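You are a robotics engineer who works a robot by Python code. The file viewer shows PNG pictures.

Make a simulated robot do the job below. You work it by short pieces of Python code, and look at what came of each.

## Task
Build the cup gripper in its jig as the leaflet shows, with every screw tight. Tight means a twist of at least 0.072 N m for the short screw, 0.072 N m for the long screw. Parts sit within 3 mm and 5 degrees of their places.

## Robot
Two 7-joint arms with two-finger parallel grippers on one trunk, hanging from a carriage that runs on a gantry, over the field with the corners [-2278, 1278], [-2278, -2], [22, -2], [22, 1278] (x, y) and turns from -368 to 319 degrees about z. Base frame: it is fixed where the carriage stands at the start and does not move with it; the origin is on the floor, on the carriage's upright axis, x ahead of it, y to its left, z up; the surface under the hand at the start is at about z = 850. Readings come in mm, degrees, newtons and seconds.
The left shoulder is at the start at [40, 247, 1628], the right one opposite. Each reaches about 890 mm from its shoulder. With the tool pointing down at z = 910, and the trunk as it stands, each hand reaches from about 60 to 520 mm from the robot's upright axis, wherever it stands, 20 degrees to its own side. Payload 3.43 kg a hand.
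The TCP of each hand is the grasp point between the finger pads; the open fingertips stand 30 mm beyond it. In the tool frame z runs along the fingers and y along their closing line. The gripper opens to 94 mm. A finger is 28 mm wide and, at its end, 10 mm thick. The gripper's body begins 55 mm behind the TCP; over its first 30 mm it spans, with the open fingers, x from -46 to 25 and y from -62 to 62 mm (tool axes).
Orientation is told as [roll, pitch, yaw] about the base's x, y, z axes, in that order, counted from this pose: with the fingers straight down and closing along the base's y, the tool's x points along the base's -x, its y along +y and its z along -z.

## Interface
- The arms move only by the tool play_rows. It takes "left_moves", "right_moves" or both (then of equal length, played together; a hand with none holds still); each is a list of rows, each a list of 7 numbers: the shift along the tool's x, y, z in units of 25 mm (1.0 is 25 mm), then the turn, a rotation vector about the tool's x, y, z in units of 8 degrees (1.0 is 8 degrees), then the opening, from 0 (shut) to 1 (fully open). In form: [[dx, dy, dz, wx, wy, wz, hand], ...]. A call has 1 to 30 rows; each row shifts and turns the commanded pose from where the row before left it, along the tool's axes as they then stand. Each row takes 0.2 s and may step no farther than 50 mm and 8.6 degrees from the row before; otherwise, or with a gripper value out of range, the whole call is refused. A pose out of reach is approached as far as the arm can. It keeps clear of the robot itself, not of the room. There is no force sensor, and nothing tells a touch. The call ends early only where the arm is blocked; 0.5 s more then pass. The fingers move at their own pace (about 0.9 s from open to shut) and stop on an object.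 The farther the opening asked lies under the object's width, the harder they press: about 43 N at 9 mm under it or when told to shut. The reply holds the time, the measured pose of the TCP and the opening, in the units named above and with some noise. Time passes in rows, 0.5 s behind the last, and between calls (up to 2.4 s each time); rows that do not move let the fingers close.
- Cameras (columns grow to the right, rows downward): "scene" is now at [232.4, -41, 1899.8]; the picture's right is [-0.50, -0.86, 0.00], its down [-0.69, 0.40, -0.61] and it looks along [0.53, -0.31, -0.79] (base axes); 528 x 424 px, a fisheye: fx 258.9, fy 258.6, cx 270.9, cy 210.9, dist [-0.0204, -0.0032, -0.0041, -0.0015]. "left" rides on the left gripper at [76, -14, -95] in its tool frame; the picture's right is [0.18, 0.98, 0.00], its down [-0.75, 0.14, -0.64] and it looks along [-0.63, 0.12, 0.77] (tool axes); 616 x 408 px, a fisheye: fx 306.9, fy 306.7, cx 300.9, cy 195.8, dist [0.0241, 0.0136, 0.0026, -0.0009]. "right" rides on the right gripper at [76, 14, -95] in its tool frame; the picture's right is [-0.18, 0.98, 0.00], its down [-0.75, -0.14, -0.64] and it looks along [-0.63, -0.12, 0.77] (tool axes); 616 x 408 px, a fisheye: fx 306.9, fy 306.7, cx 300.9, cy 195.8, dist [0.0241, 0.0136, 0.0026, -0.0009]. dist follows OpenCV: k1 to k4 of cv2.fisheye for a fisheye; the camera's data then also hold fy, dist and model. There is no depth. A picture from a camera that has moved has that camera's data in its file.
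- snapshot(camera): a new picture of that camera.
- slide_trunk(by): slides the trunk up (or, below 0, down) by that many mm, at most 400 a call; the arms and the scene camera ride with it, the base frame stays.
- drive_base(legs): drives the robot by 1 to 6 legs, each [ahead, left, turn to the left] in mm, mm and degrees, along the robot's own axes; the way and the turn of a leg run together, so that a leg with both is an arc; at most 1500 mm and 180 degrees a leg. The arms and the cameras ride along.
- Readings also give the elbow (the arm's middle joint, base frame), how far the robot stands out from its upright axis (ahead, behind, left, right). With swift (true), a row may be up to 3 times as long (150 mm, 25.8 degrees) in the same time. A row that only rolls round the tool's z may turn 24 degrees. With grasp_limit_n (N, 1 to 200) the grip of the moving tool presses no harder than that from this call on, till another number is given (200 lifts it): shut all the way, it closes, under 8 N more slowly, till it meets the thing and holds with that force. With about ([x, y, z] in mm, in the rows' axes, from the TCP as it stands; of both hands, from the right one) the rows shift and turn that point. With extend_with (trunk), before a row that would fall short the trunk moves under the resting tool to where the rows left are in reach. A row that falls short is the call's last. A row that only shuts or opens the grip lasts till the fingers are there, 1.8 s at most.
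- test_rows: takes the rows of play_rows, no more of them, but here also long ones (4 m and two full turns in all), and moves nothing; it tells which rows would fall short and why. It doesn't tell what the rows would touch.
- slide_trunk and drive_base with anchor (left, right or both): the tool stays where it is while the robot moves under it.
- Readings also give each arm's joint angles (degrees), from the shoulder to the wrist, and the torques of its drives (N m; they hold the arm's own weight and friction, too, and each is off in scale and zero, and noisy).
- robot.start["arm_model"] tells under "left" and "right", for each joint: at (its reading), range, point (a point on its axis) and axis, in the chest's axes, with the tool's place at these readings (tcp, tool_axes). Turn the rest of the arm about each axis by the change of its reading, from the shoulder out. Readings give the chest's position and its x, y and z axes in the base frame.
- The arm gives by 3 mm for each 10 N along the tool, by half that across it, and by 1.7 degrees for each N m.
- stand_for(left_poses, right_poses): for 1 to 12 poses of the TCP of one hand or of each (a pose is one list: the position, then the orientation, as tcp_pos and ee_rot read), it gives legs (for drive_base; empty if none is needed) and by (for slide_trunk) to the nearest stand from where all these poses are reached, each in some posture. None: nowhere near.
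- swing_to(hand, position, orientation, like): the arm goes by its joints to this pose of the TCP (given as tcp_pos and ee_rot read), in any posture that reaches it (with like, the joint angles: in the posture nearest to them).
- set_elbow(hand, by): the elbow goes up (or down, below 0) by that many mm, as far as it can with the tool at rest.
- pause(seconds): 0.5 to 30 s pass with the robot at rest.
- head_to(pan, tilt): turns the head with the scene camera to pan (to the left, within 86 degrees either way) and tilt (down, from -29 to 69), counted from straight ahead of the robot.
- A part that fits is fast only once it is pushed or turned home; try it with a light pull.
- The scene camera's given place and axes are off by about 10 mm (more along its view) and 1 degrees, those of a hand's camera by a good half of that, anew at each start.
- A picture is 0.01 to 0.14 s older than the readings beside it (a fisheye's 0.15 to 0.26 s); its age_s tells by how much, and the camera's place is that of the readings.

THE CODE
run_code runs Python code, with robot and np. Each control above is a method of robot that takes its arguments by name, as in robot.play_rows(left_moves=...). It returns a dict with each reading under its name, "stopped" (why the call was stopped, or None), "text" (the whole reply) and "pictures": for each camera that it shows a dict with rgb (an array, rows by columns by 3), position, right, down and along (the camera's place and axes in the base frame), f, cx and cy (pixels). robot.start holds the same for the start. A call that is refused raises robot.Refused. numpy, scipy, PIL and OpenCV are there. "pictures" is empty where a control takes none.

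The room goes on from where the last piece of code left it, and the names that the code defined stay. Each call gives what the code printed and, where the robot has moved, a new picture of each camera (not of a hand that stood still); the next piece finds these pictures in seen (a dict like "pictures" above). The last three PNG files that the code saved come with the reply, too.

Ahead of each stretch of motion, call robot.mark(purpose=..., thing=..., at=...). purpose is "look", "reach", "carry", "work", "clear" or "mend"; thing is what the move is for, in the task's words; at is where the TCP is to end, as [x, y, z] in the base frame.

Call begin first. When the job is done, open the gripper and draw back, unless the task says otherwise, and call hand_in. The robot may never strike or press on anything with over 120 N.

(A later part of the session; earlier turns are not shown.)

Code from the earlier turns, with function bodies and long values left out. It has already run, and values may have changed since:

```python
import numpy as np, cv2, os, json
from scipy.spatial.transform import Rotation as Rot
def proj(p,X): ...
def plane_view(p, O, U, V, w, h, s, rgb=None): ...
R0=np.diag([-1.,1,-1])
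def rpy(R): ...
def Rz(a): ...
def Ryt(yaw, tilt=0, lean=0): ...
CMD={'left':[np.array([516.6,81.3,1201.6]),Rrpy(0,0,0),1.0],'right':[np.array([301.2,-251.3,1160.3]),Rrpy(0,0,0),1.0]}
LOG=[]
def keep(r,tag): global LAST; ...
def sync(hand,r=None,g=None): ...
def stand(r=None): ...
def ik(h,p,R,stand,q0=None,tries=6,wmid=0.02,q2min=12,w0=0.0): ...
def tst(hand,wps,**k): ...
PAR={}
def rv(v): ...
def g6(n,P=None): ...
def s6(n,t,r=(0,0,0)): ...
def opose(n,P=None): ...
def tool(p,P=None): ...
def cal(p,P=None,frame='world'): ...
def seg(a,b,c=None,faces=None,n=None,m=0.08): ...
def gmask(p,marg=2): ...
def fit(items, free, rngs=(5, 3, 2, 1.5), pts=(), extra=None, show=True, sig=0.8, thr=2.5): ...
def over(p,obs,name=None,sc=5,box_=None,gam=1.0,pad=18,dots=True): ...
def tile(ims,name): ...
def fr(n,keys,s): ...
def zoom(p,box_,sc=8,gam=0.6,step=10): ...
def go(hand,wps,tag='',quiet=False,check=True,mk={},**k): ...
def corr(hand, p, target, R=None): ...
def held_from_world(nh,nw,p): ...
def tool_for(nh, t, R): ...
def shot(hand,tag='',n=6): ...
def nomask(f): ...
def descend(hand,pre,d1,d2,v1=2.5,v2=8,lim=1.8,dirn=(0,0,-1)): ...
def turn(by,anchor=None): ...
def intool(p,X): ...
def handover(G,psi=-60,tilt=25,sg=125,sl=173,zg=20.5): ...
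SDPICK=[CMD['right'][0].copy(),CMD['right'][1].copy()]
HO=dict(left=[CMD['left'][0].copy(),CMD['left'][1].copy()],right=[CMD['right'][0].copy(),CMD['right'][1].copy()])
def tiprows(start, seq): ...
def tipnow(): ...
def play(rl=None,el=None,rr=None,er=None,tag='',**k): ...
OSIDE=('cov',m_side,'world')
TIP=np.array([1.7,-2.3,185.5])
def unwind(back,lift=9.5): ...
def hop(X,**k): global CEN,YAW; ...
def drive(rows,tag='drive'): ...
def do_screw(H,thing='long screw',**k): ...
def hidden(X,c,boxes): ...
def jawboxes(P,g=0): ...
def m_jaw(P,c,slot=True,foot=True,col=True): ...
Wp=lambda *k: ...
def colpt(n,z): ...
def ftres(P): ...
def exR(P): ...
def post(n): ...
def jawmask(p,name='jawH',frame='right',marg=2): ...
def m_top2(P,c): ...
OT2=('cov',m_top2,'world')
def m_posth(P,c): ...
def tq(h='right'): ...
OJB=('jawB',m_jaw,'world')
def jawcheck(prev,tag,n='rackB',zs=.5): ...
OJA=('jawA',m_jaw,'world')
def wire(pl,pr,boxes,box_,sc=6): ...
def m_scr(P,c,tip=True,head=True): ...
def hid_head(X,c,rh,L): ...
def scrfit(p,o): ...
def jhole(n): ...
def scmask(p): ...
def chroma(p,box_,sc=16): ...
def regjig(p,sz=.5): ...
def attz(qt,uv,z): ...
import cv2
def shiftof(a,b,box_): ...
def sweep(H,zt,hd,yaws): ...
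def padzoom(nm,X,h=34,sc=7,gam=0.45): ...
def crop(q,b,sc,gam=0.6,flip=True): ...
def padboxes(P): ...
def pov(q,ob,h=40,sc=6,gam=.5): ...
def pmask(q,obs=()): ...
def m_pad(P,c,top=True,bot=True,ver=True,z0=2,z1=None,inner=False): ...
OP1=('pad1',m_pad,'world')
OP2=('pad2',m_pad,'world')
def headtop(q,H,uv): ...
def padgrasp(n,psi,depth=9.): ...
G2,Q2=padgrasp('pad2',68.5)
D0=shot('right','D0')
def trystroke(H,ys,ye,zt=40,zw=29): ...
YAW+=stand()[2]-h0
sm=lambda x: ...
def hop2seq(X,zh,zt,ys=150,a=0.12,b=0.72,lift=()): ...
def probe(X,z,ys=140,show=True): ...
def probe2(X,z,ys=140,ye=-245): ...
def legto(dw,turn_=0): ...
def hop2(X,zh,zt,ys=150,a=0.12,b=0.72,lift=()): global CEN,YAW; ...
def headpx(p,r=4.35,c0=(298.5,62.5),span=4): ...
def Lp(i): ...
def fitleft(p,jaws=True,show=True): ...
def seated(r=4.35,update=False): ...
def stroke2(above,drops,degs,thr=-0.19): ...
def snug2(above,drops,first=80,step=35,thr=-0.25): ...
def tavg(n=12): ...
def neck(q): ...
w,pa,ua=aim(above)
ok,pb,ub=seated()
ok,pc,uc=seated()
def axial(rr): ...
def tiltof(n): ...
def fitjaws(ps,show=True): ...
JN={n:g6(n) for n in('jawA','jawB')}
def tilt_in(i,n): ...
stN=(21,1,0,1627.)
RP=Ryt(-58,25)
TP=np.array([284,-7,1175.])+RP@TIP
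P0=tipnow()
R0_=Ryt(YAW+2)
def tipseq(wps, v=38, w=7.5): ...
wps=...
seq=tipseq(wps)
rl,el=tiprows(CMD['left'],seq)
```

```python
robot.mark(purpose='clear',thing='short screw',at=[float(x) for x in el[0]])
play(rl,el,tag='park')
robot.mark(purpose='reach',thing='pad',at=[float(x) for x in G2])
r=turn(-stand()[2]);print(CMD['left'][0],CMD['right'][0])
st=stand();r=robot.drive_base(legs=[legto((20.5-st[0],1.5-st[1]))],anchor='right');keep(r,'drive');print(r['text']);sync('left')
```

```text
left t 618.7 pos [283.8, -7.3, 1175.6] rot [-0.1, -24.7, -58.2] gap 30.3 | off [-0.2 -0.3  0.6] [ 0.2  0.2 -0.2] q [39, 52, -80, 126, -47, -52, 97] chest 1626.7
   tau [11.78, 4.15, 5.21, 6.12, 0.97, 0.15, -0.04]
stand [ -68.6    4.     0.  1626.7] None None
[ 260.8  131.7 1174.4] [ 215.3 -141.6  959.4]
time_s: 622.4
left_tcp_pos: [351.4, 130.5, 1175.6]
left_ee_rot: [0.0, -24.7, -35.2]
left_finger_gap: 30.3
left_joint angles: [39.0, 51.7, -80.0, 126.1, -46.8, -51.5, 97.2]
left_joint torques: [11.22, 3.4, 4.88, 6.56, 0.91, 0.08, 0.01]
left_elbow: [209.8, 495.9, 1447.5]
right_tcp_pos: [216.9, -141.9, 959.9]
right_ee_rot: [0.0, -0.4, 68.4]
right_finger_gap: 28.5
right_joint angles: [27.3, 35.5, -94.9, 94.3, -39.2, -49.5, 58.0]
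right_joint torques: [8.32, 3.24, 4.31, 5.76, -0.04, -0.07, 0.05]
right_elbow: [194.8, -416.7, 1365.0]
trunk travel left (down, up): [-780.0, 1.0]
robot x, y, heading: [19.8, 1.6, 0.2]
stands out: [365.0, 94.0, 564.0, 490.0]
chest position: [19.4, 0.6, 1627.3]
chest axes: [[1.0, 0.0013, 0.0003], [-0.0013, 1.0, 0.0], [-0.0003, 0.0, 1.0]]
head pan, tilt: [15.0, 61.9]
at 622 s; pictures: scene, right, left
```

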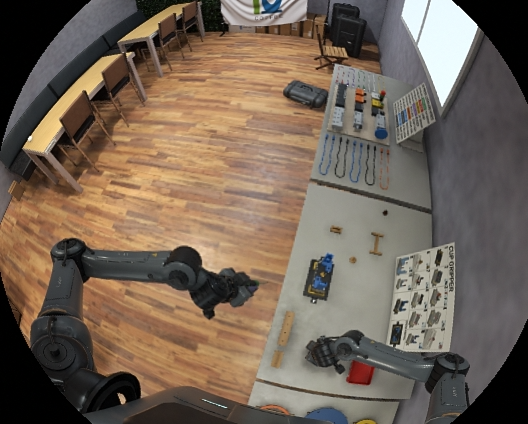

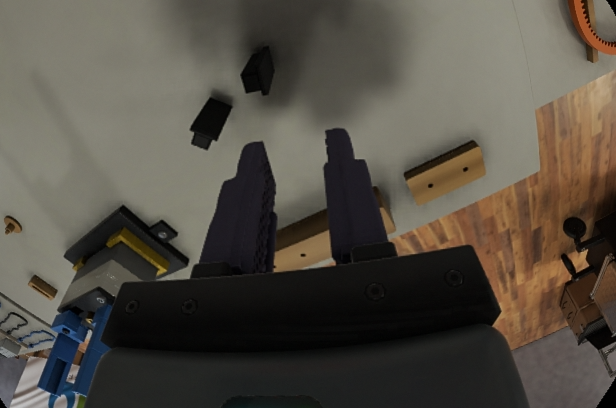

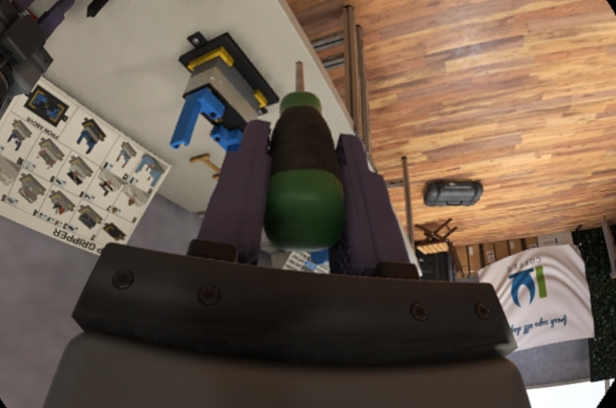

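```python
D1=shot('right','D1')
for q in (D0,D1):
    s6(q['id'],[0,-1,-1.5]);qq=pmask(q)
    fit([(qq,[OP1,OP2] if q is D1 else [OP2])],{**fr(q['id'],'xy',2),q['id']+'.z':.7,**fr(q['id'],'abc',.1)},rngs=(4,3,2,1.5))
tile([pov(D0,OP2),pov(D1,OP2),pov(D1,OP1)],'a.png')
def faceview(q,n,s=9,gam=.6):
    t,R=opose(n);m=(PAR['W.y2']+PAR['W.y3'])/2
    O=t+R@np.array([PAR['W.x3'],m+16,PAR['W.H']+5]);im=plane_view(cal(q),O,R@[0,-1,0],R@[0,0,-1],32,75,s);im=(255*(im/255.)**gam).astype(np.uint8)
    for z in range(0,70,5):
        k=int((z+5)*s);cv2.line(im,(0,k),(20,k),(255,255,0),1);cv2.putText(im,str(z),(22,k+4),0,.4,(255,255,0),1)
    return im
tile([faceview(pc,'jawB'),faceview(pc,'jawA'),faceview(pa,'jawB'),faceview(pb,'jawB')],'b.png')
```

```text
p235:pad2 n40 0.14;
  p235 0.68 -0.04 -1.39 -0.01 -0.00 -0.00
p270:pad1 n42 0.07; p270:pad2 n35 0.09;
  p270 -0.43 -0.47 -1.20 -0.00 0.01 -0.01
at 622 s; pictures: a.png, b.png
```

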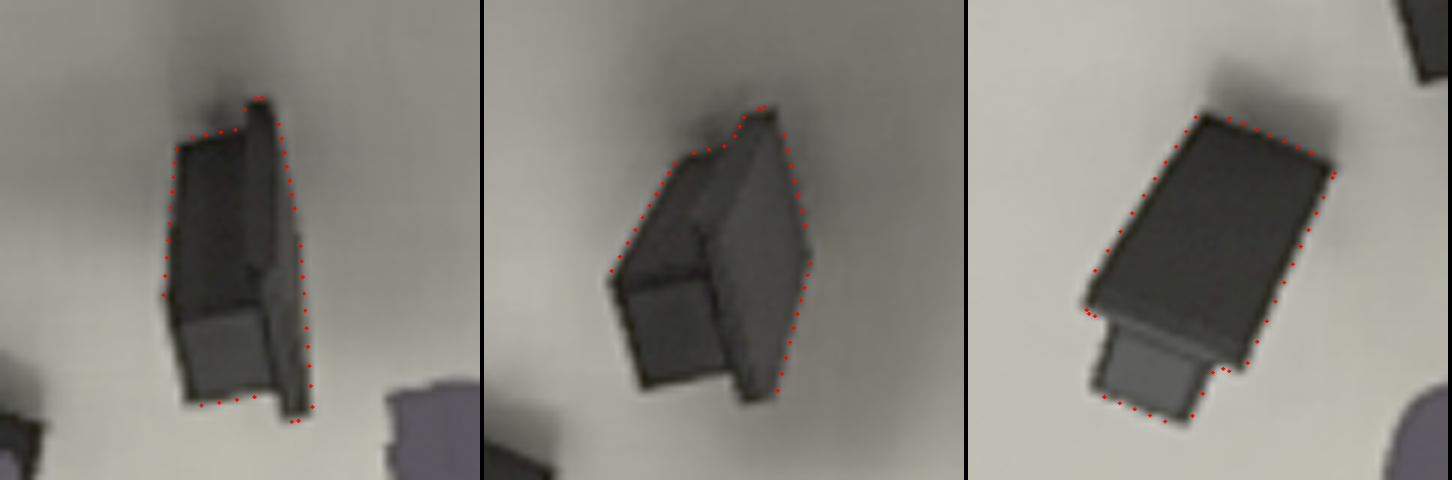

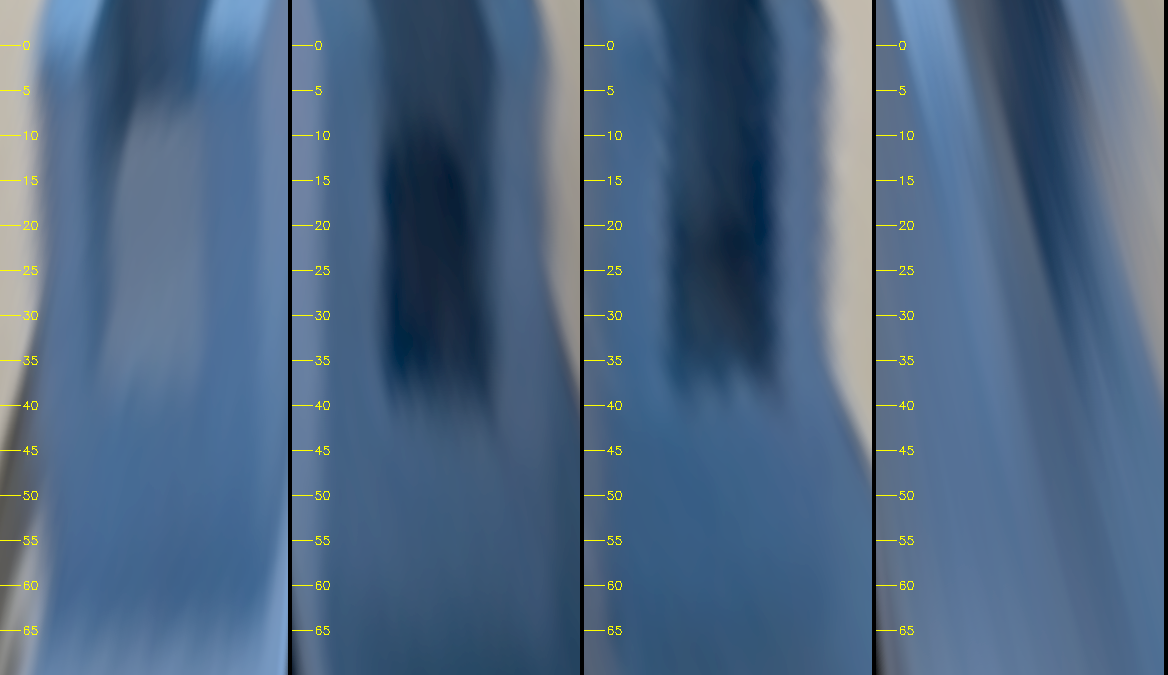

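```python
G2,Q2=padgrasp('pad2',68.5,8.)
tg=corr('right',D0,G2);tg1=corr('right',D1,G2);print(G2,tg,tg1)
tg=(tg+tg1)/2
robot.mark(purpose='reach',thing='pad',at=[float(x) for x in G2])
go('right',[(tg+[0,0,20],Q2,.27,25),(tg,Q2,.25,8)],mk=dict(settle=1))
D2=shot('right','D2');s6(D2['id'],[0,-.5,-1.3]);qq=pmask(D2)
fit([(qq,[OP1,OP2])],{**fr(D2['id'],'xy',2),D2['id']+'.z':1.2,**fr(D2['id'],'abc',.1)},rngs=(4,3,2,1.5))
t,R=opose('pad2');print('pad top centre in tool',intool(D2,t+R@[-5.95,0,49]))
tile([over(D2,[OP1,OP2],sc=5,box_=(190,90,370,220),gam=.5)],'a.png')
```

```text
[ 222.38867685 -177.74404196  920.28746214] [ 220.55564002 -179.52842284  921.09343074] [ 220.85726934 -178.03096955  921.70912079]
right t 624.3 pos [221.2, -179.1, 919.6] rot [0.2, -0.1, 68.4] gap 23.8 | off [ 0.5 -0.3 -1.8] [ 0.2  0.1 -0.1] q [27, 37, -97, 87, -32, -43, 50] chest 1627.3
p271:pad2 n40 0.22;
  p271 -0.63 0.54 -0.72 -0.01 0.01 -0.00
pad top centre in tool [ 1.04016336 -1.83463589 21.23714517]
at 624 s; pictures: scene, right, a.png
```

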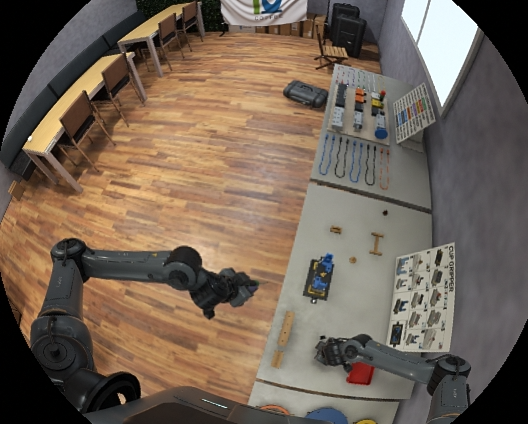

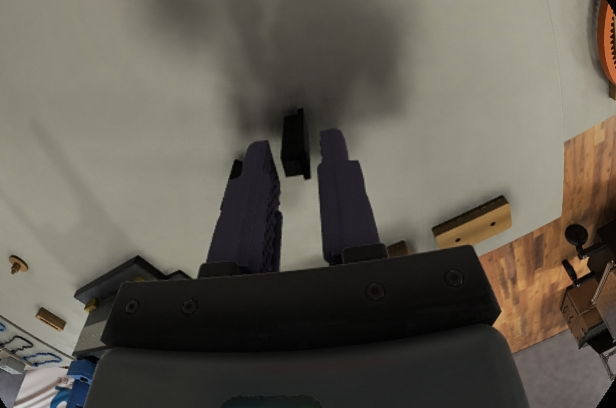

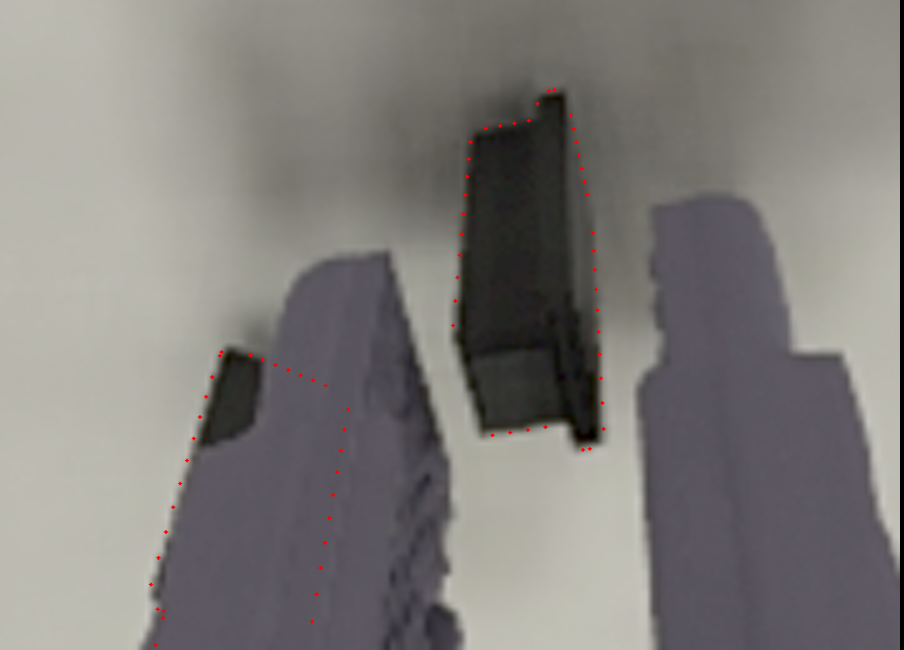

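```python
c=CMD['right'][0]+Q2@np.array([0,-1.5,-0.3])
go('right',[(c,Q2,.2),(c,Q2,0)],mk=dict(settle=1),check=False)
D3=shot('right','D3');s6(D3['id'],*g6(D2['id']))
held_from_world('padH','pad2',D3)
m_padh=nomask(lambda P,c:m_pad(P,c,top=False,z1=37))
OPH=('padH',m_padh,'right')
print(g6('padH'))
tile([over(D3,[OPH],sc=9,box_=(265,95,335,195),gam=.45)],'a.png')
```

```text
right t 625.2 pos [222.8, -178.5, 920.7] rot [0.2, -0.1, 68.4] gap 11.2 | off [ 0.7  0.8 -1. ] [ 0.2  0.1 -0.1] q [27, 37, -97, 87, -32, -43, 50] chest 1627.3
(array([ -2.02264655,   6.01282193, -70.32723604]), array([8.88453041e-02, 2.61826845e-01, 9.00936018e+01]))
at 625 s; pictures: scene, right, a.png
```

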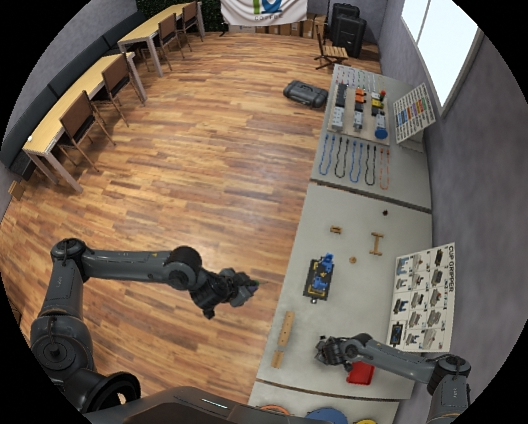

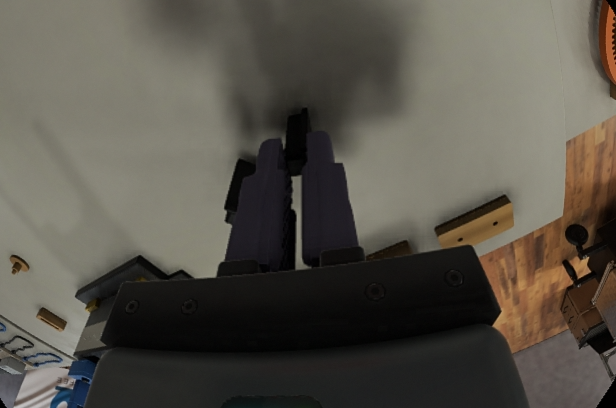

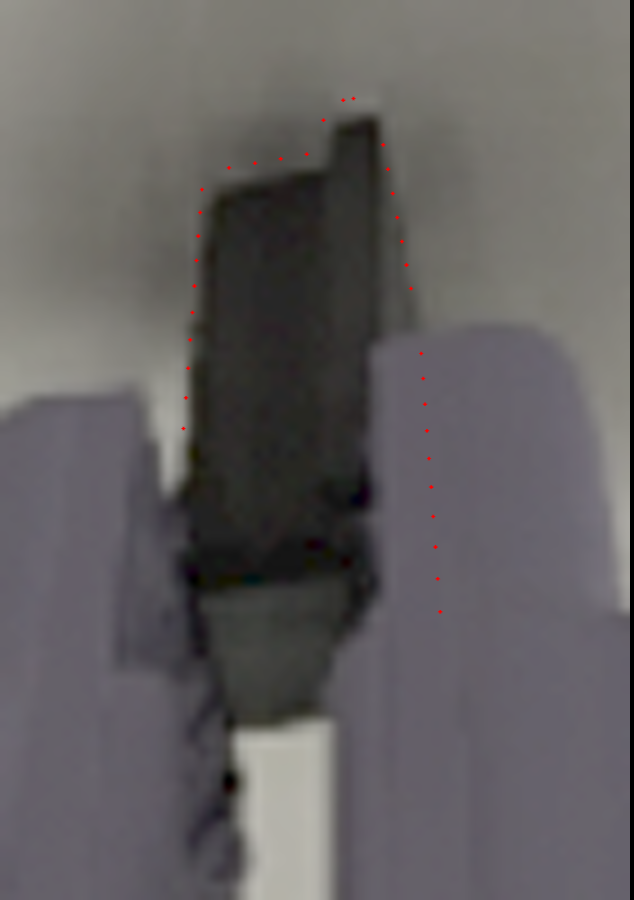

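```python
def m_padh_(P,c):
    D=lambda k:P['D.'+k];H=D('H');ct=D('ct');bw=D('bw');d=D('d');ft=D('ft')
    E=m_pad(P,c,top=False,z1=22)
    s=1 if c[1]>0 else -1   # camera side
    E.append(seg((-d+2,-s*(bw-ct),H),(-ft-2.0,-s*(bw-ct),H),n=5,m=.05))
    return E
m_padh=nomask(m_padh_);OPH=('padH',m_padh,'right')
def fitpad(p,sz=0.8,sr=1.):
    fit([(p,[OPH])],{**fr('padH','xy',1.5),'padH.z':sz,**fr('padH','ab',sr),'padH.c':.7},rngs=(3,2,1.5))
fitpad(D3)
tile([over(D3,[OPH],sc=9,box_=(265,95,335,195),gam=.45)],'a.png')
print(opose('padH'))
```

```text
p272:padH n31 0.14;
  padH x=-0.98(0.39) y=6.10(0.18) z=-70.15(0.74) a=-0.08(0.47) b=-0.06(0.76) c=90.16(0.66)
(array([ -0.98244716,   6.10397292, -70.15065647]), array([[-0.00275213, -0.99999526, -0.0013834 ],
       [ 0.99999563, -0.00275063, -0.00108616],
       [ 0.00108235, -0.00138638,  0.99999845]]))
at 625 s; pictures: a.png
```

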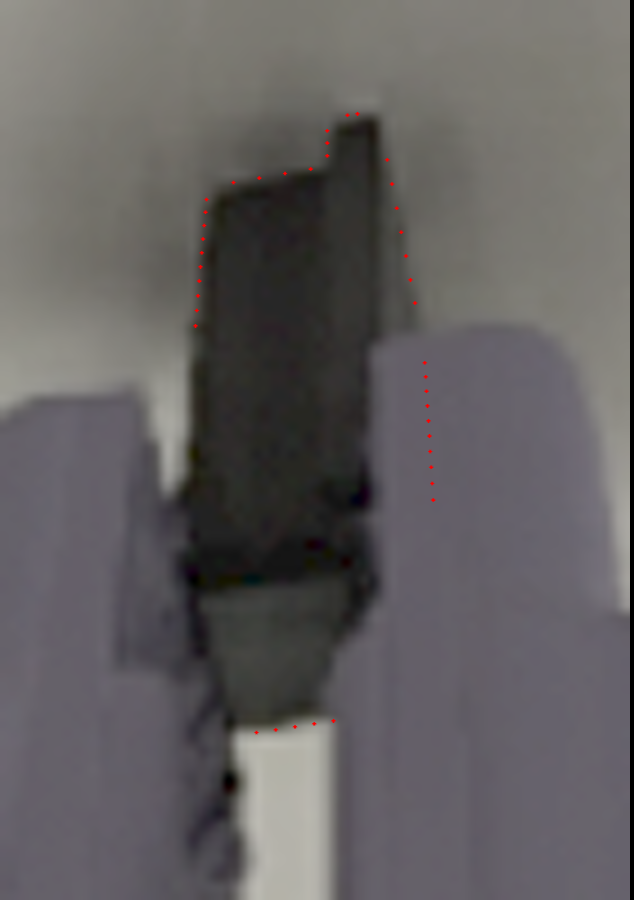

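```python
def m_padh_(P,c):
    D=lambda k:P['D.'+k];H=D('H');ct=D('ct');bw=D('bw');d=D('d');ft=D('ft')
    E=m_pad(P,c,top=False,z1=22)
    E=[(X,T,v&~((X[:,0]>-0.5)&(X[:,2]>9)&(np.sign(X[:,1])!=np.sign(c[1])))) for X,T,v in E]
    s=1 if c[1]>0 else -1
    E.append(seg((-d+2,-s*(bw-ct),H),(-ft-2.0,-s*(bw-ct),H),n=5,m=.05))
    return E
m_padh=nomask(m_padh_);OPH=('padH',m_padh,'right');fitpad(D3)
def padtarget(n,dz):
    t,R=opose(n);m=(PAR['W.y2']+PAR['W.y3'])/2
    yaw=np.degrees(np.arctan2(R[1,0],R[0,0]))
    return t+R@np.array([(PAR['W.sb']+PAR['W.sl'])/2+PAR['D.ft']/2,m,PAR['W.H']+dz]),Rz(yaw)
tt,RT=tool_for('padH',*padtarget('jawB',5));print(tt,rpy(RT))
yawT=rpy(RT)[2];RT=Ryt(yawT)
tg=tt+np.array([1.2,0.8,1.8])
robot.mark(purpose='carry',thing='pad',at=[float(tt[0]),float(tt[1]),float(tt[2]-45)])
c0=CMD['right'][0]
wps=[(c0+[0,0,40],None,0,18),((392,-124,1106),Ryt(yawT-4),0),(tg+[-6,-2,9],RT,0,28),(tg,RT,0,6)]
print(tst('right',wps))
go('right',wps,mk=dict(settle=2))
E0=shot('right','E0')
tile([zoom(E0,(255,80,345,170),10,0.5,10)],'a.png')
```

```text
p272:padH n31 0.13;
  padH x=-0.96(0.39) y=6.14(0.18) z=-70.09(0.74) a=-0.15(0.47) b=-0.29(0.76) c=90.20(0.65)
[ 451.91333606 -101.3652309  1097.96446881] [-0.29072819  0.14925047 88.17614563]
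(15, 'every row is in reach')
right t 628.5 pos [453.1, -99.0, 1098.5] rot [0.1, -0.1, 88.2] gap 11.2 | off [-0.   1.6 -1.3] [0.1 0.1 0. ] q [57, 23, -90, 81, -72, -27, 55] chest 1627.4
at 629 s; pictures: scene, right, a.png
```

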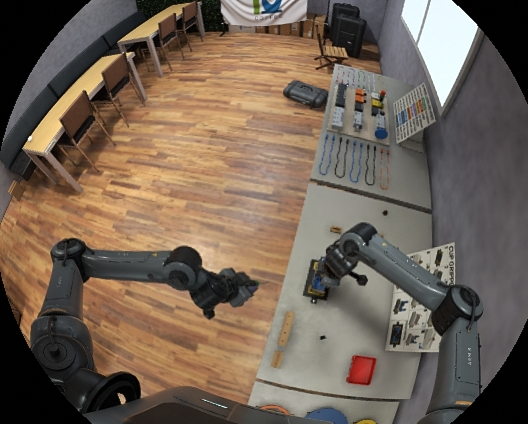

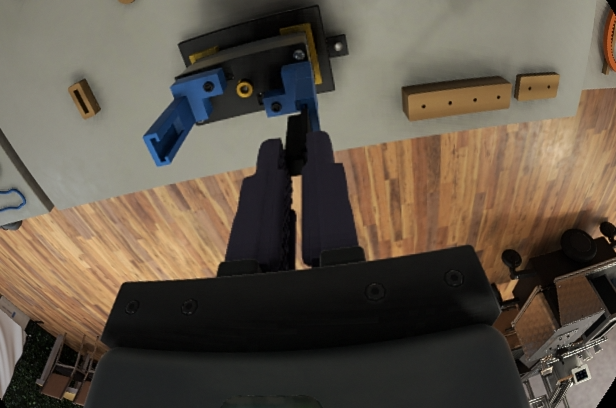

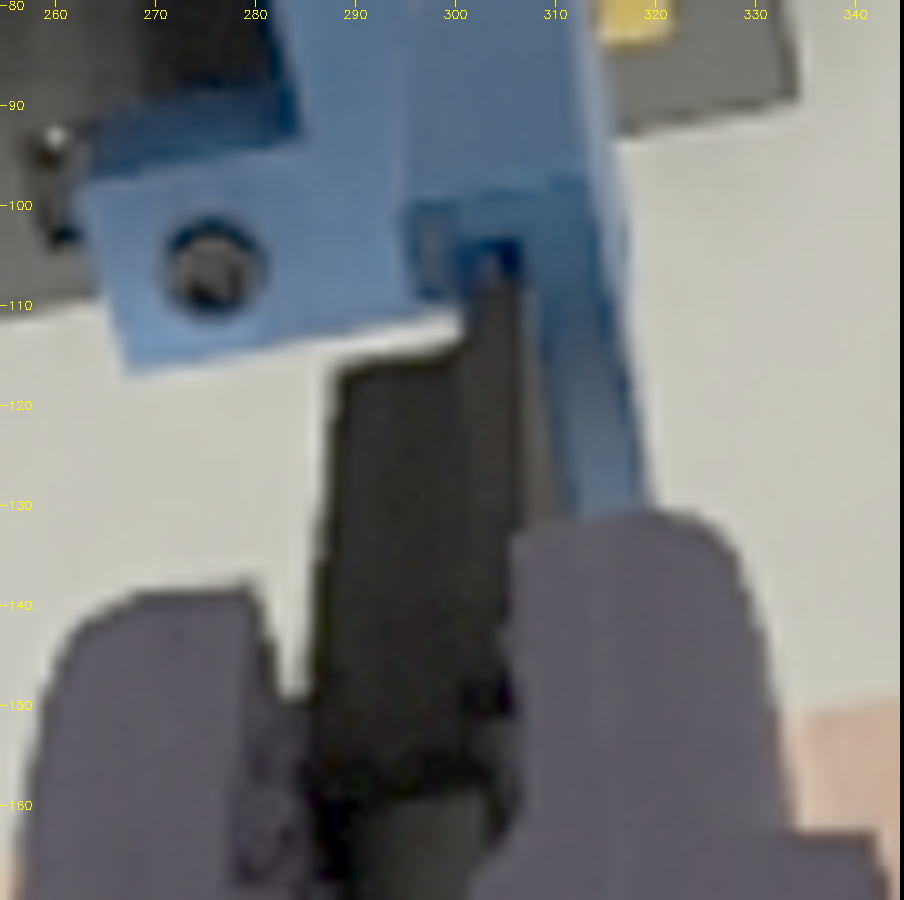

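```python
def padmask(p,marg=2):
    m=gmask(p);q=cal(p,frame='tool');t,R=opose('padH');t,R=R0@t,R0@R;mm=np.zeros_like(m)
    for lo,hi in padboxes(PAR):
        X=np.array([[x,y,z] for x in (lo[0],hi[0]) for y in (lo[1],hi[1]) for z in np.linspace(lo[2],hi[2],4)])@R.T+t
        cv2.fillConvexPoly(mm,cv2.convexHull(np.round(proj(q,X)).astype(np.int32)),1)
    p['mask']=np.maximum(m,cv2.dilate(mm,np.ones((2*marg+1,2*marg+1),np.uint8)))
def padcheck(p,n,init,jfree=True,extra=[]):
    s6(p['id'],*init);fitpad(p,.2,.4);padmask(p,1);q=dict(p);jawmask(q,'jawA','world',2);jawmask(q,'jawB','world',2)
    free={**fr(p['id'],'xy',2),p['id']+'.z':1.5,**fr(p['id'],'abc',.15)}
    fit([(q,[OT2,OSIDE]),(p,[OJA,OJB])],free,rngs=(4,3,2),show=False)
    if jfree:
        for j in('jawA','jawB'): free.update({**fr(j,'xy',1),j+'.z':.7,**fr(j,'ab',.3),j+'.c':1.})
    fit([(q,[OT2,OSIDE]),(p,[OJA,OJB])],free,rngs=(2,1.5))
    t0,Q=tool(p);Q=Q@R0;th,Rh=opose('padH');tw=t0+Q@th;Rw=Q@Rh;tt,Rt=padtarget(n,0);Rj=opose(n)[1]
    d=tw-tt;rr=Rot.from_matrix(Rw@Rj.T).as_rotvec(degrees=True)
    print('pad minus slot mouth',d.round(2),'rot',rr.round(2));return d,rr
d,rr=padcheck(E0,'jawB',([-1,-1,-1.8],[0,0,0]))
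tile([over(E0,[OJB,OPH],sc=9,box_=(255,55,335,150),gam=.5),over(E0,[OJA,OT2,OSIDE],sc=6,box_=(130,30,270,172),gam=.5)],'a.png')
```

```text
p273:padH n30 0.14;
  padH x=-0.79(0.26) y=6.05(0.17) z=-70.10(0.20) a=-0.27(0.31) b=-0.23(0.38) c=90.25(0.68)
p273:cov n71 0.28; p273:cov n52 0.45; p273:jawA n178 0.19; p273:jawB n130 0.28;
  p273 -1.29 -3.55 -1.95 0.03 -0.00 0.05
  jawA x=524.18(0.31) y=-118.96(0.24) z=939.53(0.56) a=0.01(0.20) b=-0.08(0.21) c=-1.60(0.37)
  jawB x=475.08(0.27) y=-87.96(0.30) z=938.91(0.62) a=0.11(0.20) b=0.15(0.18) c=-180.97(0.34)
pad minus slot mouth [-0.01  0.31  3.29] rot [ 0.54  0.47 -0.52]
at 629 s; pictures: a.png
```

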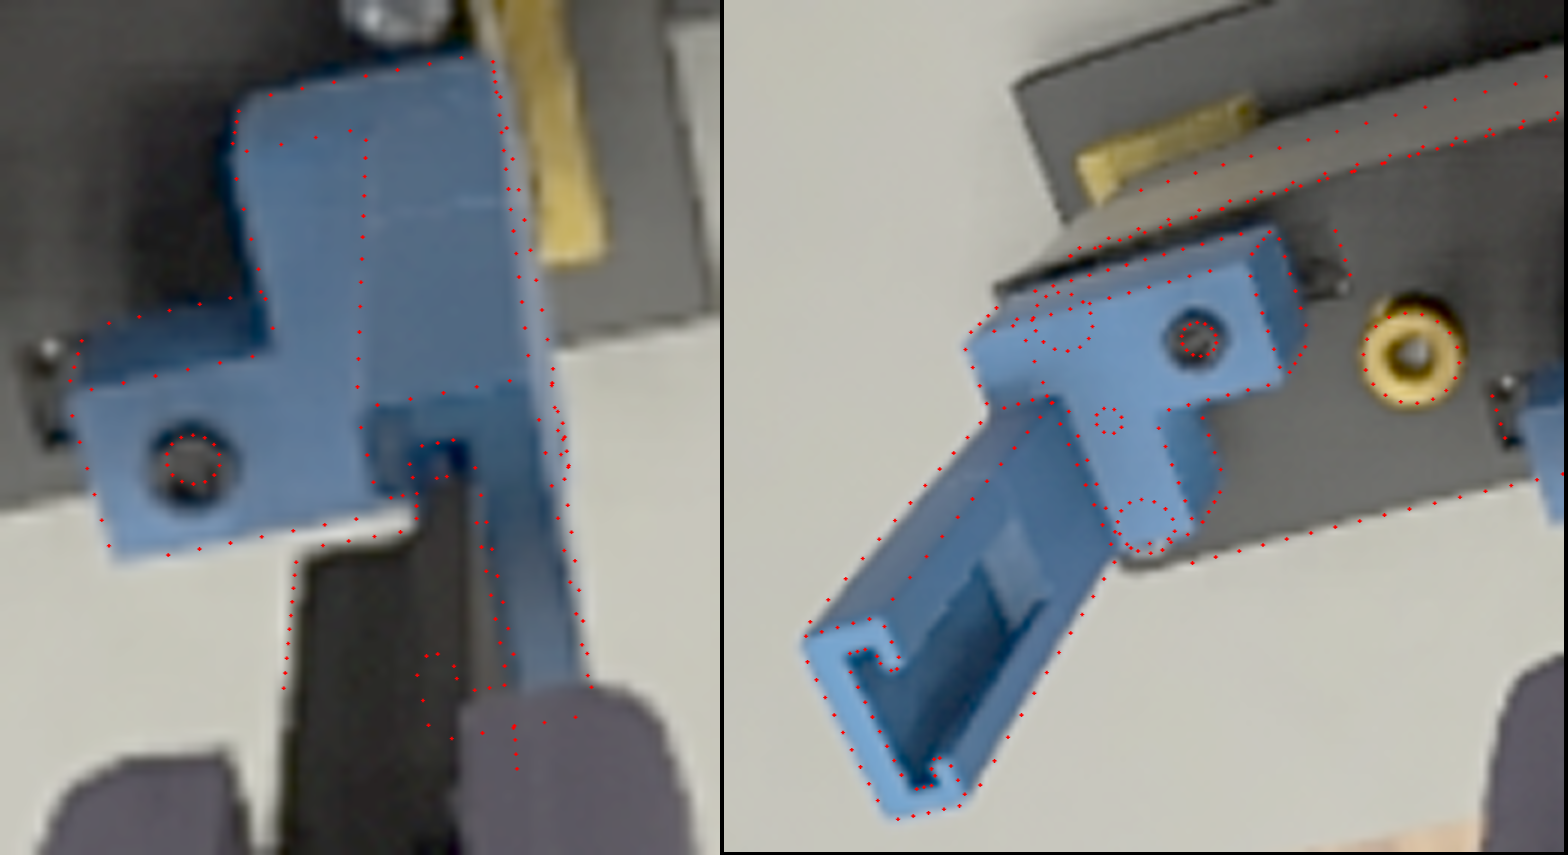

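```python
print(tq())
ok=descend('right',[0,-0.15,-0.5],8.0,0,v1=2.3)
E1=shot('right','E1')
d,rr=padcheck(E1,'jawB',g6(E0['id']),jfree=False)
tile([over(E0,[OJB,OPH],sc=10,box_=(275,85,335,165),gam=.5),over(E1,[OJB,OPH],sc=10,box_=(275,85,335,165),gam=.5)],'a.png')
```

```text
[19.54, 0.11, 8.47, 3.21, -0.01, -0.13, 0.11]
right t 629.8 pos [454.6, -100.9, 1090.5] rot [0.1, -0.1, 88.2] gap 11.2 | off [ 1.5 -0.2 -0.8] [0.1 0.1 0. ] q [57, 22, -90, 79, -70, -27, 54] chest 1627.4
  tau [19.54, -0.74, 7.94, 2.69, 0.12, -0.02, 0.05]
p274:padH n31 0.31;
  padH x=-0.72(0.28) y=6.05(0.18) z=-70.12(0.20) a=-0.38(0.31) b=-0.22(0.38) c=90.28(0.69)
p274:cov n78 0.19; p274:cov n59 0.51; p274:jawA n174 0.21; p274:jawB n118 0.32;
  p274 -2.12 -1.93 -1.03 0.16 0.04 0.08
pad minus slot mouth [ 0.    0.13 -3.59] rot [ 0.74  0.48 -0.56]
at 630 s; pictures: scene, right, a.png
```

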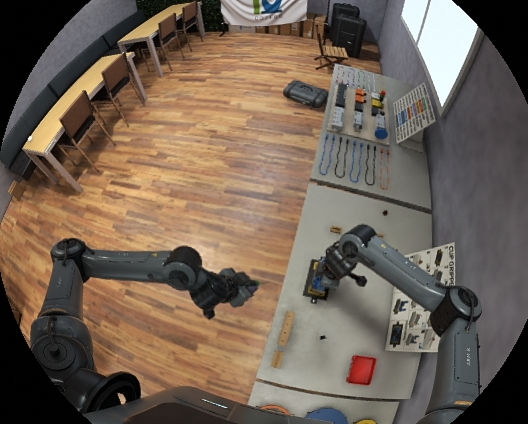

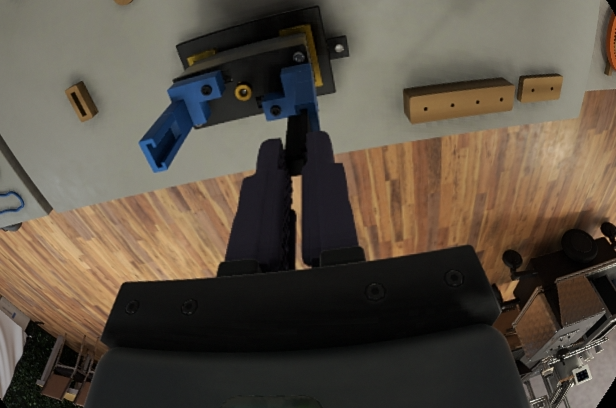

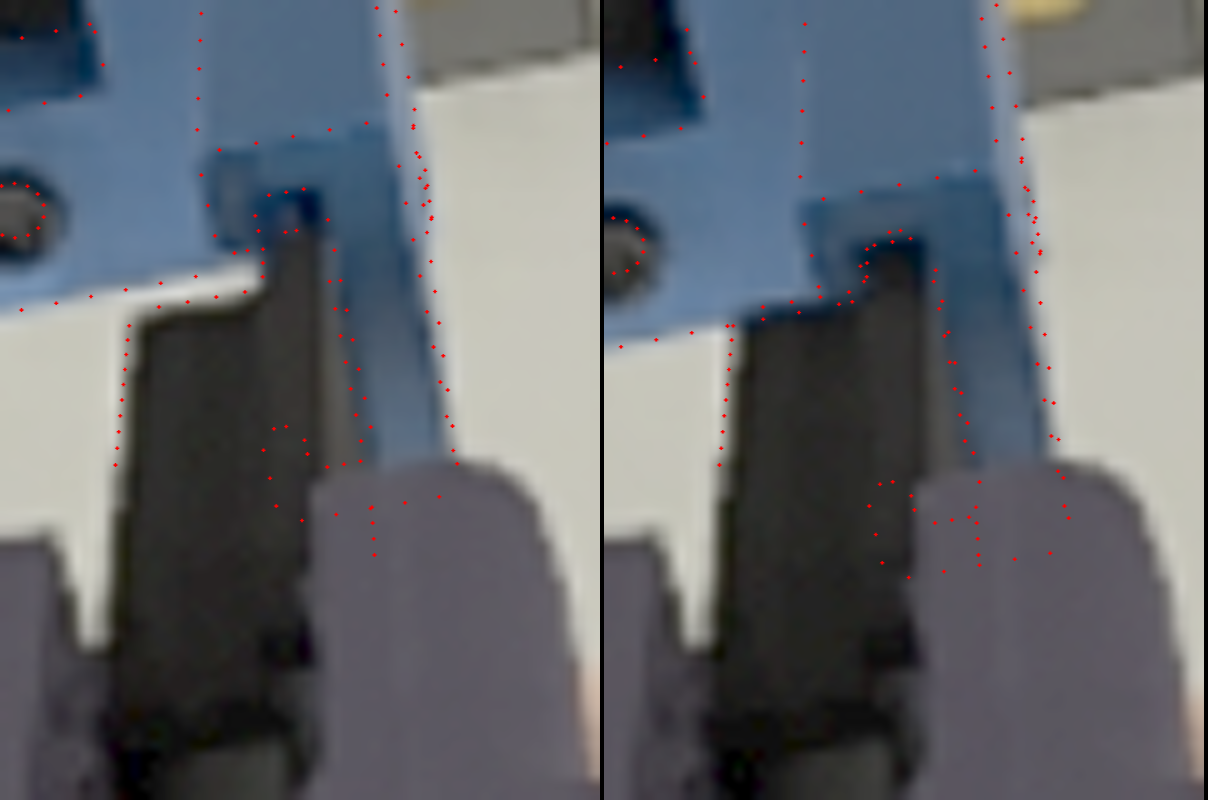

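```python
c=CMD['right'][0].copy()
go('right',[(c+[0,0,-24],None,None,8),(c+[0,0,-31],None,None,3.5)],mk=dict(settle=0,ease=False),check=False);print(tq())
E2=shot('right','E2')
def jigcheck(p,n,init):
    s6(p['id'],*init);padmask(p,1);q=dict(p);jawmask(q,'jawA','world',2);jawmask(q,'jawB','world',2)
    free={**fr(p['id'],'xy',2),p['id']+'.z':1.5,**fr(p['id'],'abc',.15)}
    fit([(q,[OT2,OSIDE]),(p,[OJA,OJB])],free,rngs=(4,3,2),show=False)
    for j in('jawA','jawB'): free.update({j+'.x':2})
    fit([(q,[OT2,OSIDE]),(p,[OJA,OJB])],free,rngs=(3,2,1.5))
    t0,Q=tool(p);Q=Q@R0;th,Rh=opose('padH');tw=t0+Q@th;tt,Rt=padtarget(n,0);print('pad minus slot mouth',(tw-tt).round(2))
jigcheck(E2,'jawB',g6(E1['id']))
tile([over(E2,[OJB,OPH],sc=7,box_=(240,70,350,185),gam=.5)],'a.png')
```

```text
right t 631.1 pos [452.8, -100.2, 1059.4] rot [0.1, -0.1, 88.2] gap 11.2 | off [-0.3  0.5 -0.9] [0.1 0.1 0. ] q [55, 20, -92, 74, -66, -27, 50] chest 1627.4
[19.59, 0.43, 7.24, 3.11, 0.13, -0.07, -0.01]
p275:cov n74 0.22; p275:cov n59 0.58; p275:jawA n174 0.21; p275:jawB n104 0.22;
  p275 -1.09 -2.95 0.69 0.13 0.04 0.06
  jawA x=524.28(0.24)
  jawB x=475.11(0.21)
pad minus slot mouth [  0.16   0.2  -33.08]
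at 631 s; pictures: scene, right, a.png
```

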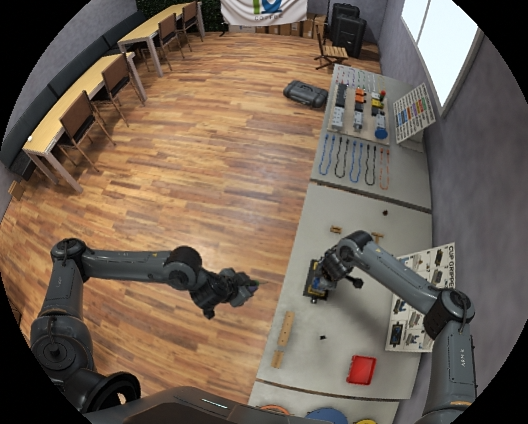

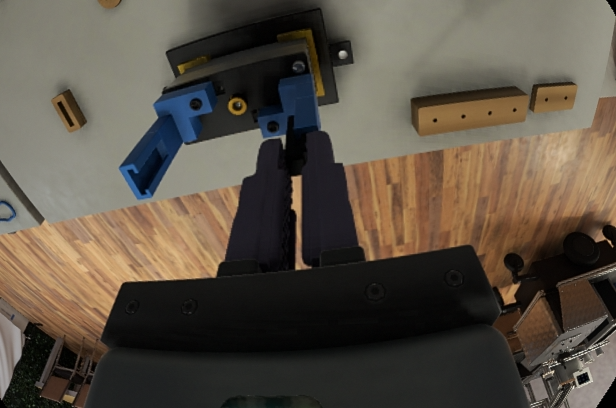

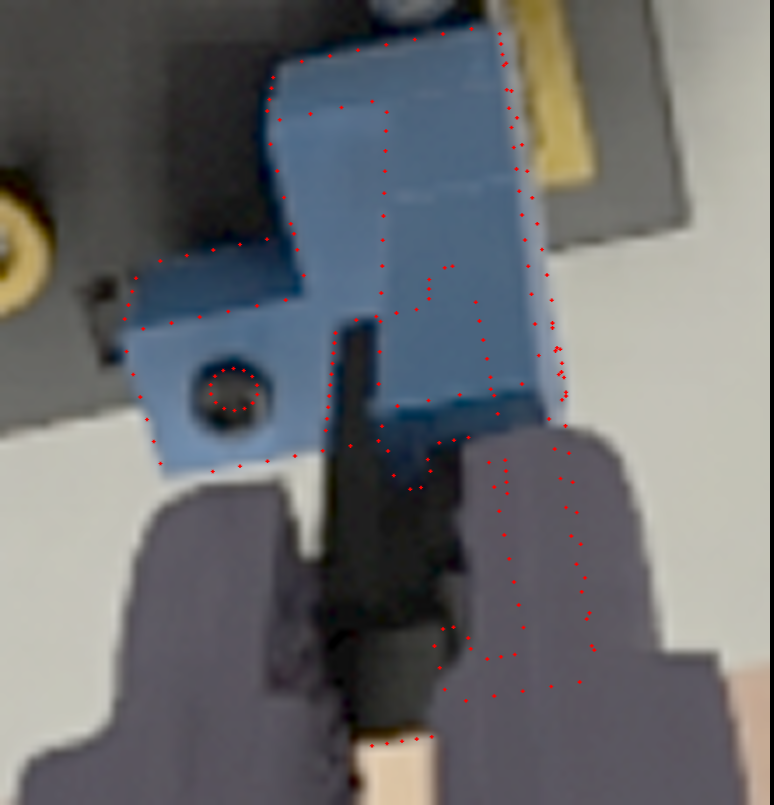

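```python
robot.mark(purpose='work',thing='pad',at=[float(c[0]),float(c[1]),1052.])
c=CMD['right'][0].copy()
go('right',[(c+[0,0,-10],None,None,2.5)],mk=dict(settle=1,ease=False),check=False);print(tq())
E3=shot('right','E3');jigcheck(E3,'jawB',g6(E2['id']))
tile([over(E3,[OJB,OPH],sc=7,box_=(240,70,350,185),gam=.5)],'a.png')
```

```text
right t 632.2 pos [453.5, -100.9, 1057.1] rot [0.5, -0.1, 88.3] gap 11.2 | off [ 0.4 -0.2  6.8] [0.1 0.5 0.1] q [54, 20, -92, 73, -66, -27, 49] chest 1627.7
[14.15, 0.88, 4.38, -0.77, 1.56, -0.94, 0.09]
p276:cov n75 0.22; p276:cov n58 0.61; p276:jawA n176 0.19; p276:jawB n87 0.23;
  p276 -0.66 -2.68 -1.37 0.12 0.02 0.07
  jawA x=524.25(0.23)
  jawB x=475.26(0.20)
pad minus slot mouth [  0.31   0.06 -37.55]
at 632 s; pictures: scene, a.png
```

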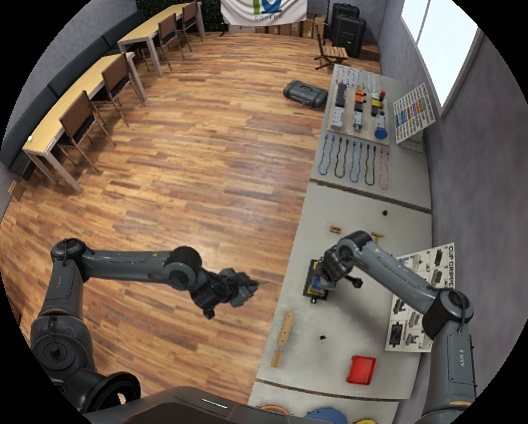

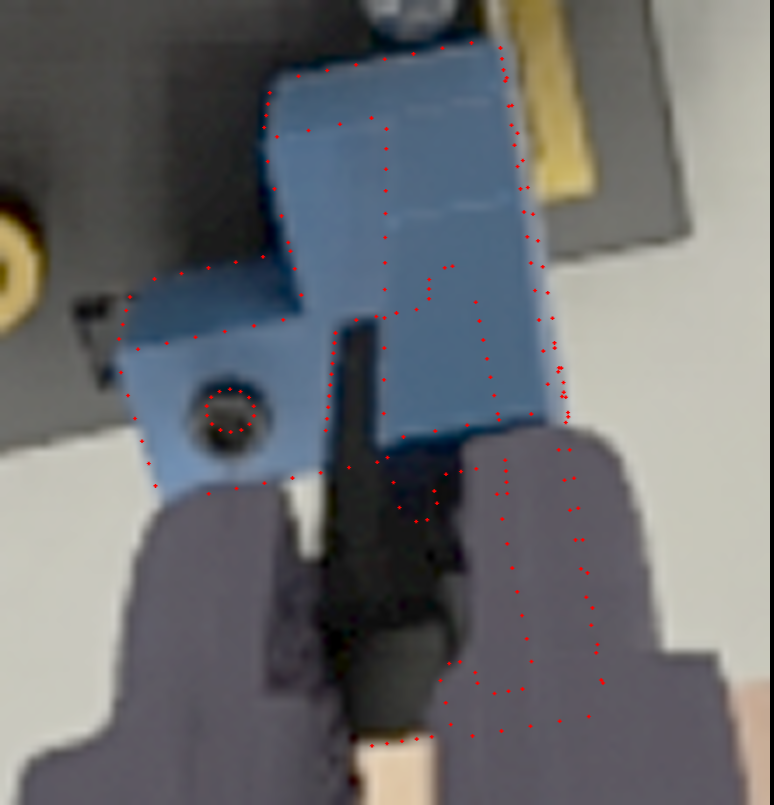

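```python
tile([faceview(q,'jawA',10,.6) for q in (E0,E1,E2,E3)],'a.png')
PAR['W.fd']=38.
def m_floor(P,c):
    W=lambda k:P['W.'+k];m=(W('y2')+W('y3'))/2;z=W('H')-W('fd')
    return [seg((W('x3'),m-W('so'),z),(W('x3'),m+W('so'),z),n=6,m=.15),seg((W('sb'),m-W('so')-1,z),(W('sb'),m+W('so')-3,z),n=6,m=.15)]
OFL=('jawA',m_floor,'world')
fit([(q,[OFL]) for q in (E0,E1,E2,E3)],{'W.fd':5},rngs=(3,2,1.5))
tile([over(q,[OJA,OFL],sc=7,box_=(110,85,215,205),gam=.5) for q in (E0,E3)],'b.png')
```

```text
p273:jawA n9 0.15; p274:jawA n9 0.11; p275:jawA n7 0.05; p276:jawA n8 0.17;
  W fd=39.91(0.25)
at 632 s; pictures: a.png, b.png
```

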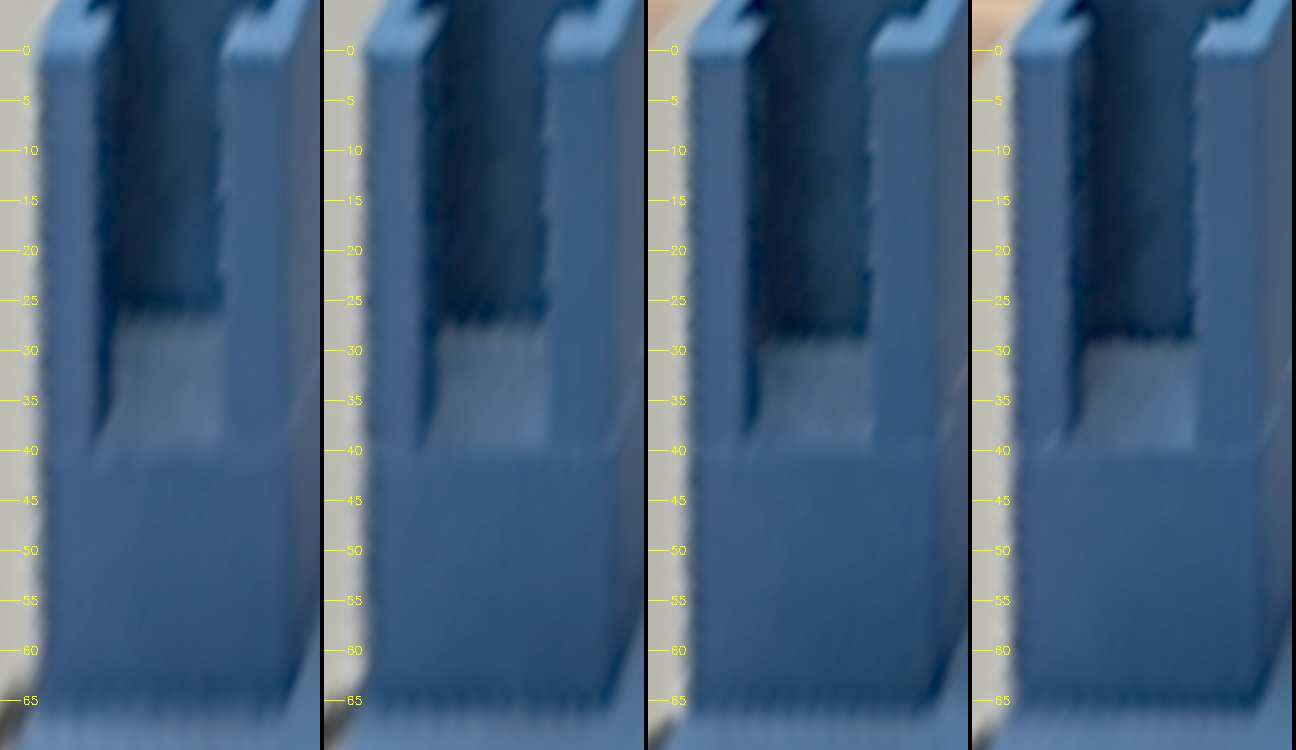

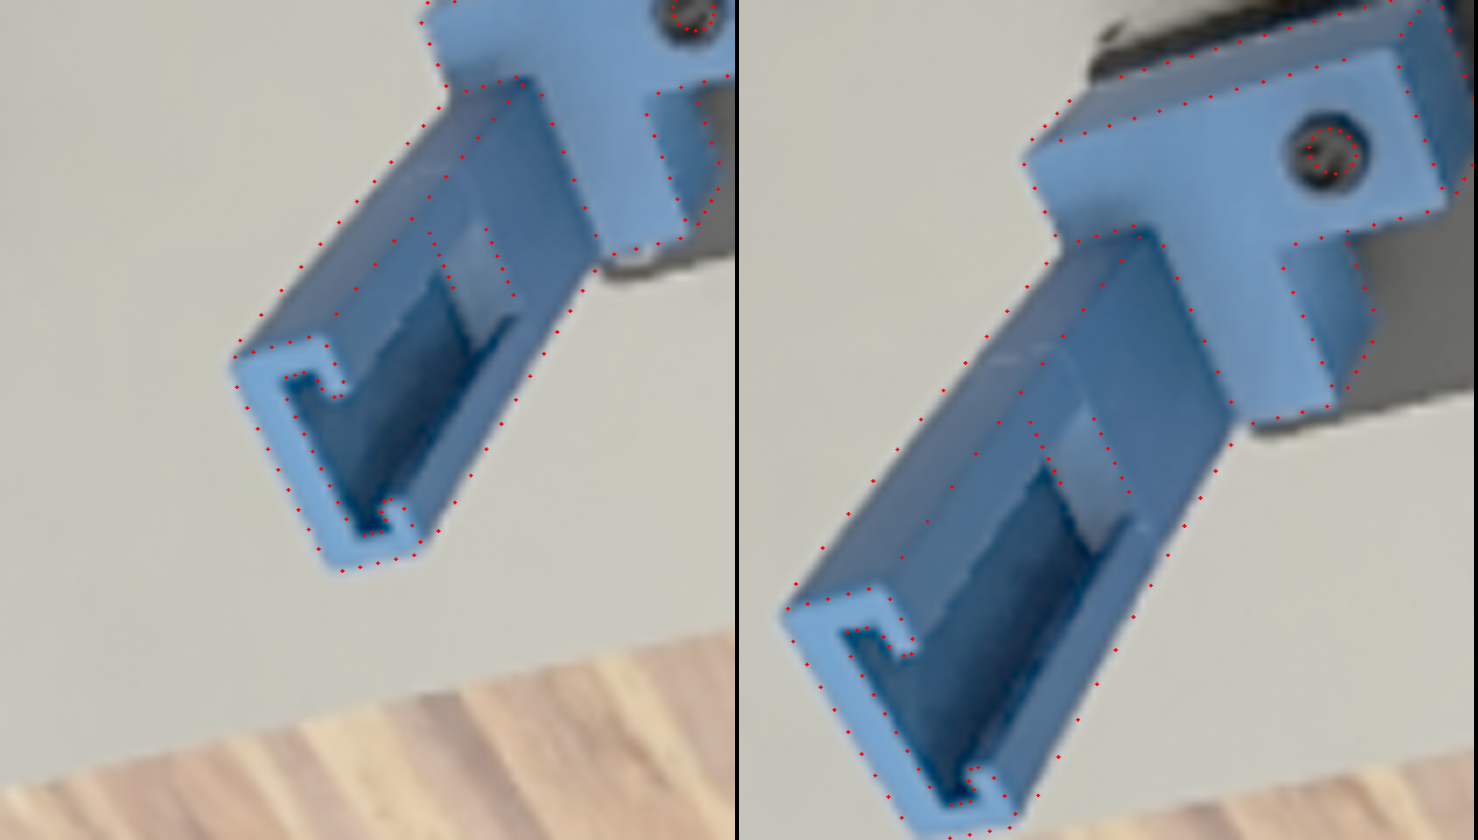

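```python
HB1=g6('padH')
G1,Q1=padgrasp('pad1',120.,7.6)
tg=corr('right',D2,G1)-np.array([0,0,0.8]);print(G1,tg)
c=CMD['right'][0].copy();Rc=CMD['right'][1]
robot.mark(purpose='clear',thing='pad',at=[float(c[0]),float(c[1]),1085.])
go('right',[(c+[0,0,7.2],None,0,4),(None,None,.25)],mk=dict(settle=0,ease=False),check=False)
E4=shot('right','E4')
robot.mark(purpose='reach',thing='pad',at=[float(x) for x in G1])
wps=[(c+[0,0,34],None,.27,14),((395,-122,1075),Ryt(97),.27),(tg+[0,0,42],Q1,.27),(tg+[0,0,15],Q1,.25,14)]
go('right',wps,mk=dict(settle=1))
D4=shot('right','D4');s6(D4['id'],*g6(D2['id']));qq=pmask(D4)
fit([(qq,[OP1])],{**fr(D4['id'],'xy',2),D4['id']+'.z':1.,**fr(D4['id'],'abc',.1)},rngs=(4,3,2,1.5))
t,R=opose('pad1');print('pad top centre in tool',intool(D4,t+R@[-5.95,0,49]))
tile([over(D4,[OP1],sc=7,box_=(250,80,350,180),gam=.5),zoom(E4,(250,80,350,190),7,.5,10)],'a.png')
```

```text
[ 269.09012437 -166.9987766   920.68746214] [ 269.19221195 -168.20424356  921.53988491]
right t 633.3 pos [452.7, -101.4, 1055.9] rot [0.3, 0.0, 88.3] gap 24.1 | off [-0.4 -0.7 -1.6] [0.  0.3 0.1] q [54, 20, -92, 74, -66, -27, 49] chest 1627.3
right t 636.9 pos [269.7, -168.0, 936.0] rot [0.2, -0.2, 120.2] gap 24.1 | off [ 0.5  0.2 -0.5] [0.1 0.3 0.2] q [42, 31, -111, 85, -36, -35, 14] chest 1627.7
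p278:pad1 n40 0.20;
  p278 -0.32 -0.70 -1.06 -0.01 0.00 -0.01
pad top centre in tool [ 0.96140975 -0.03730824 35.92784968]
at 637 s; pictures: scene, right, a.png
```

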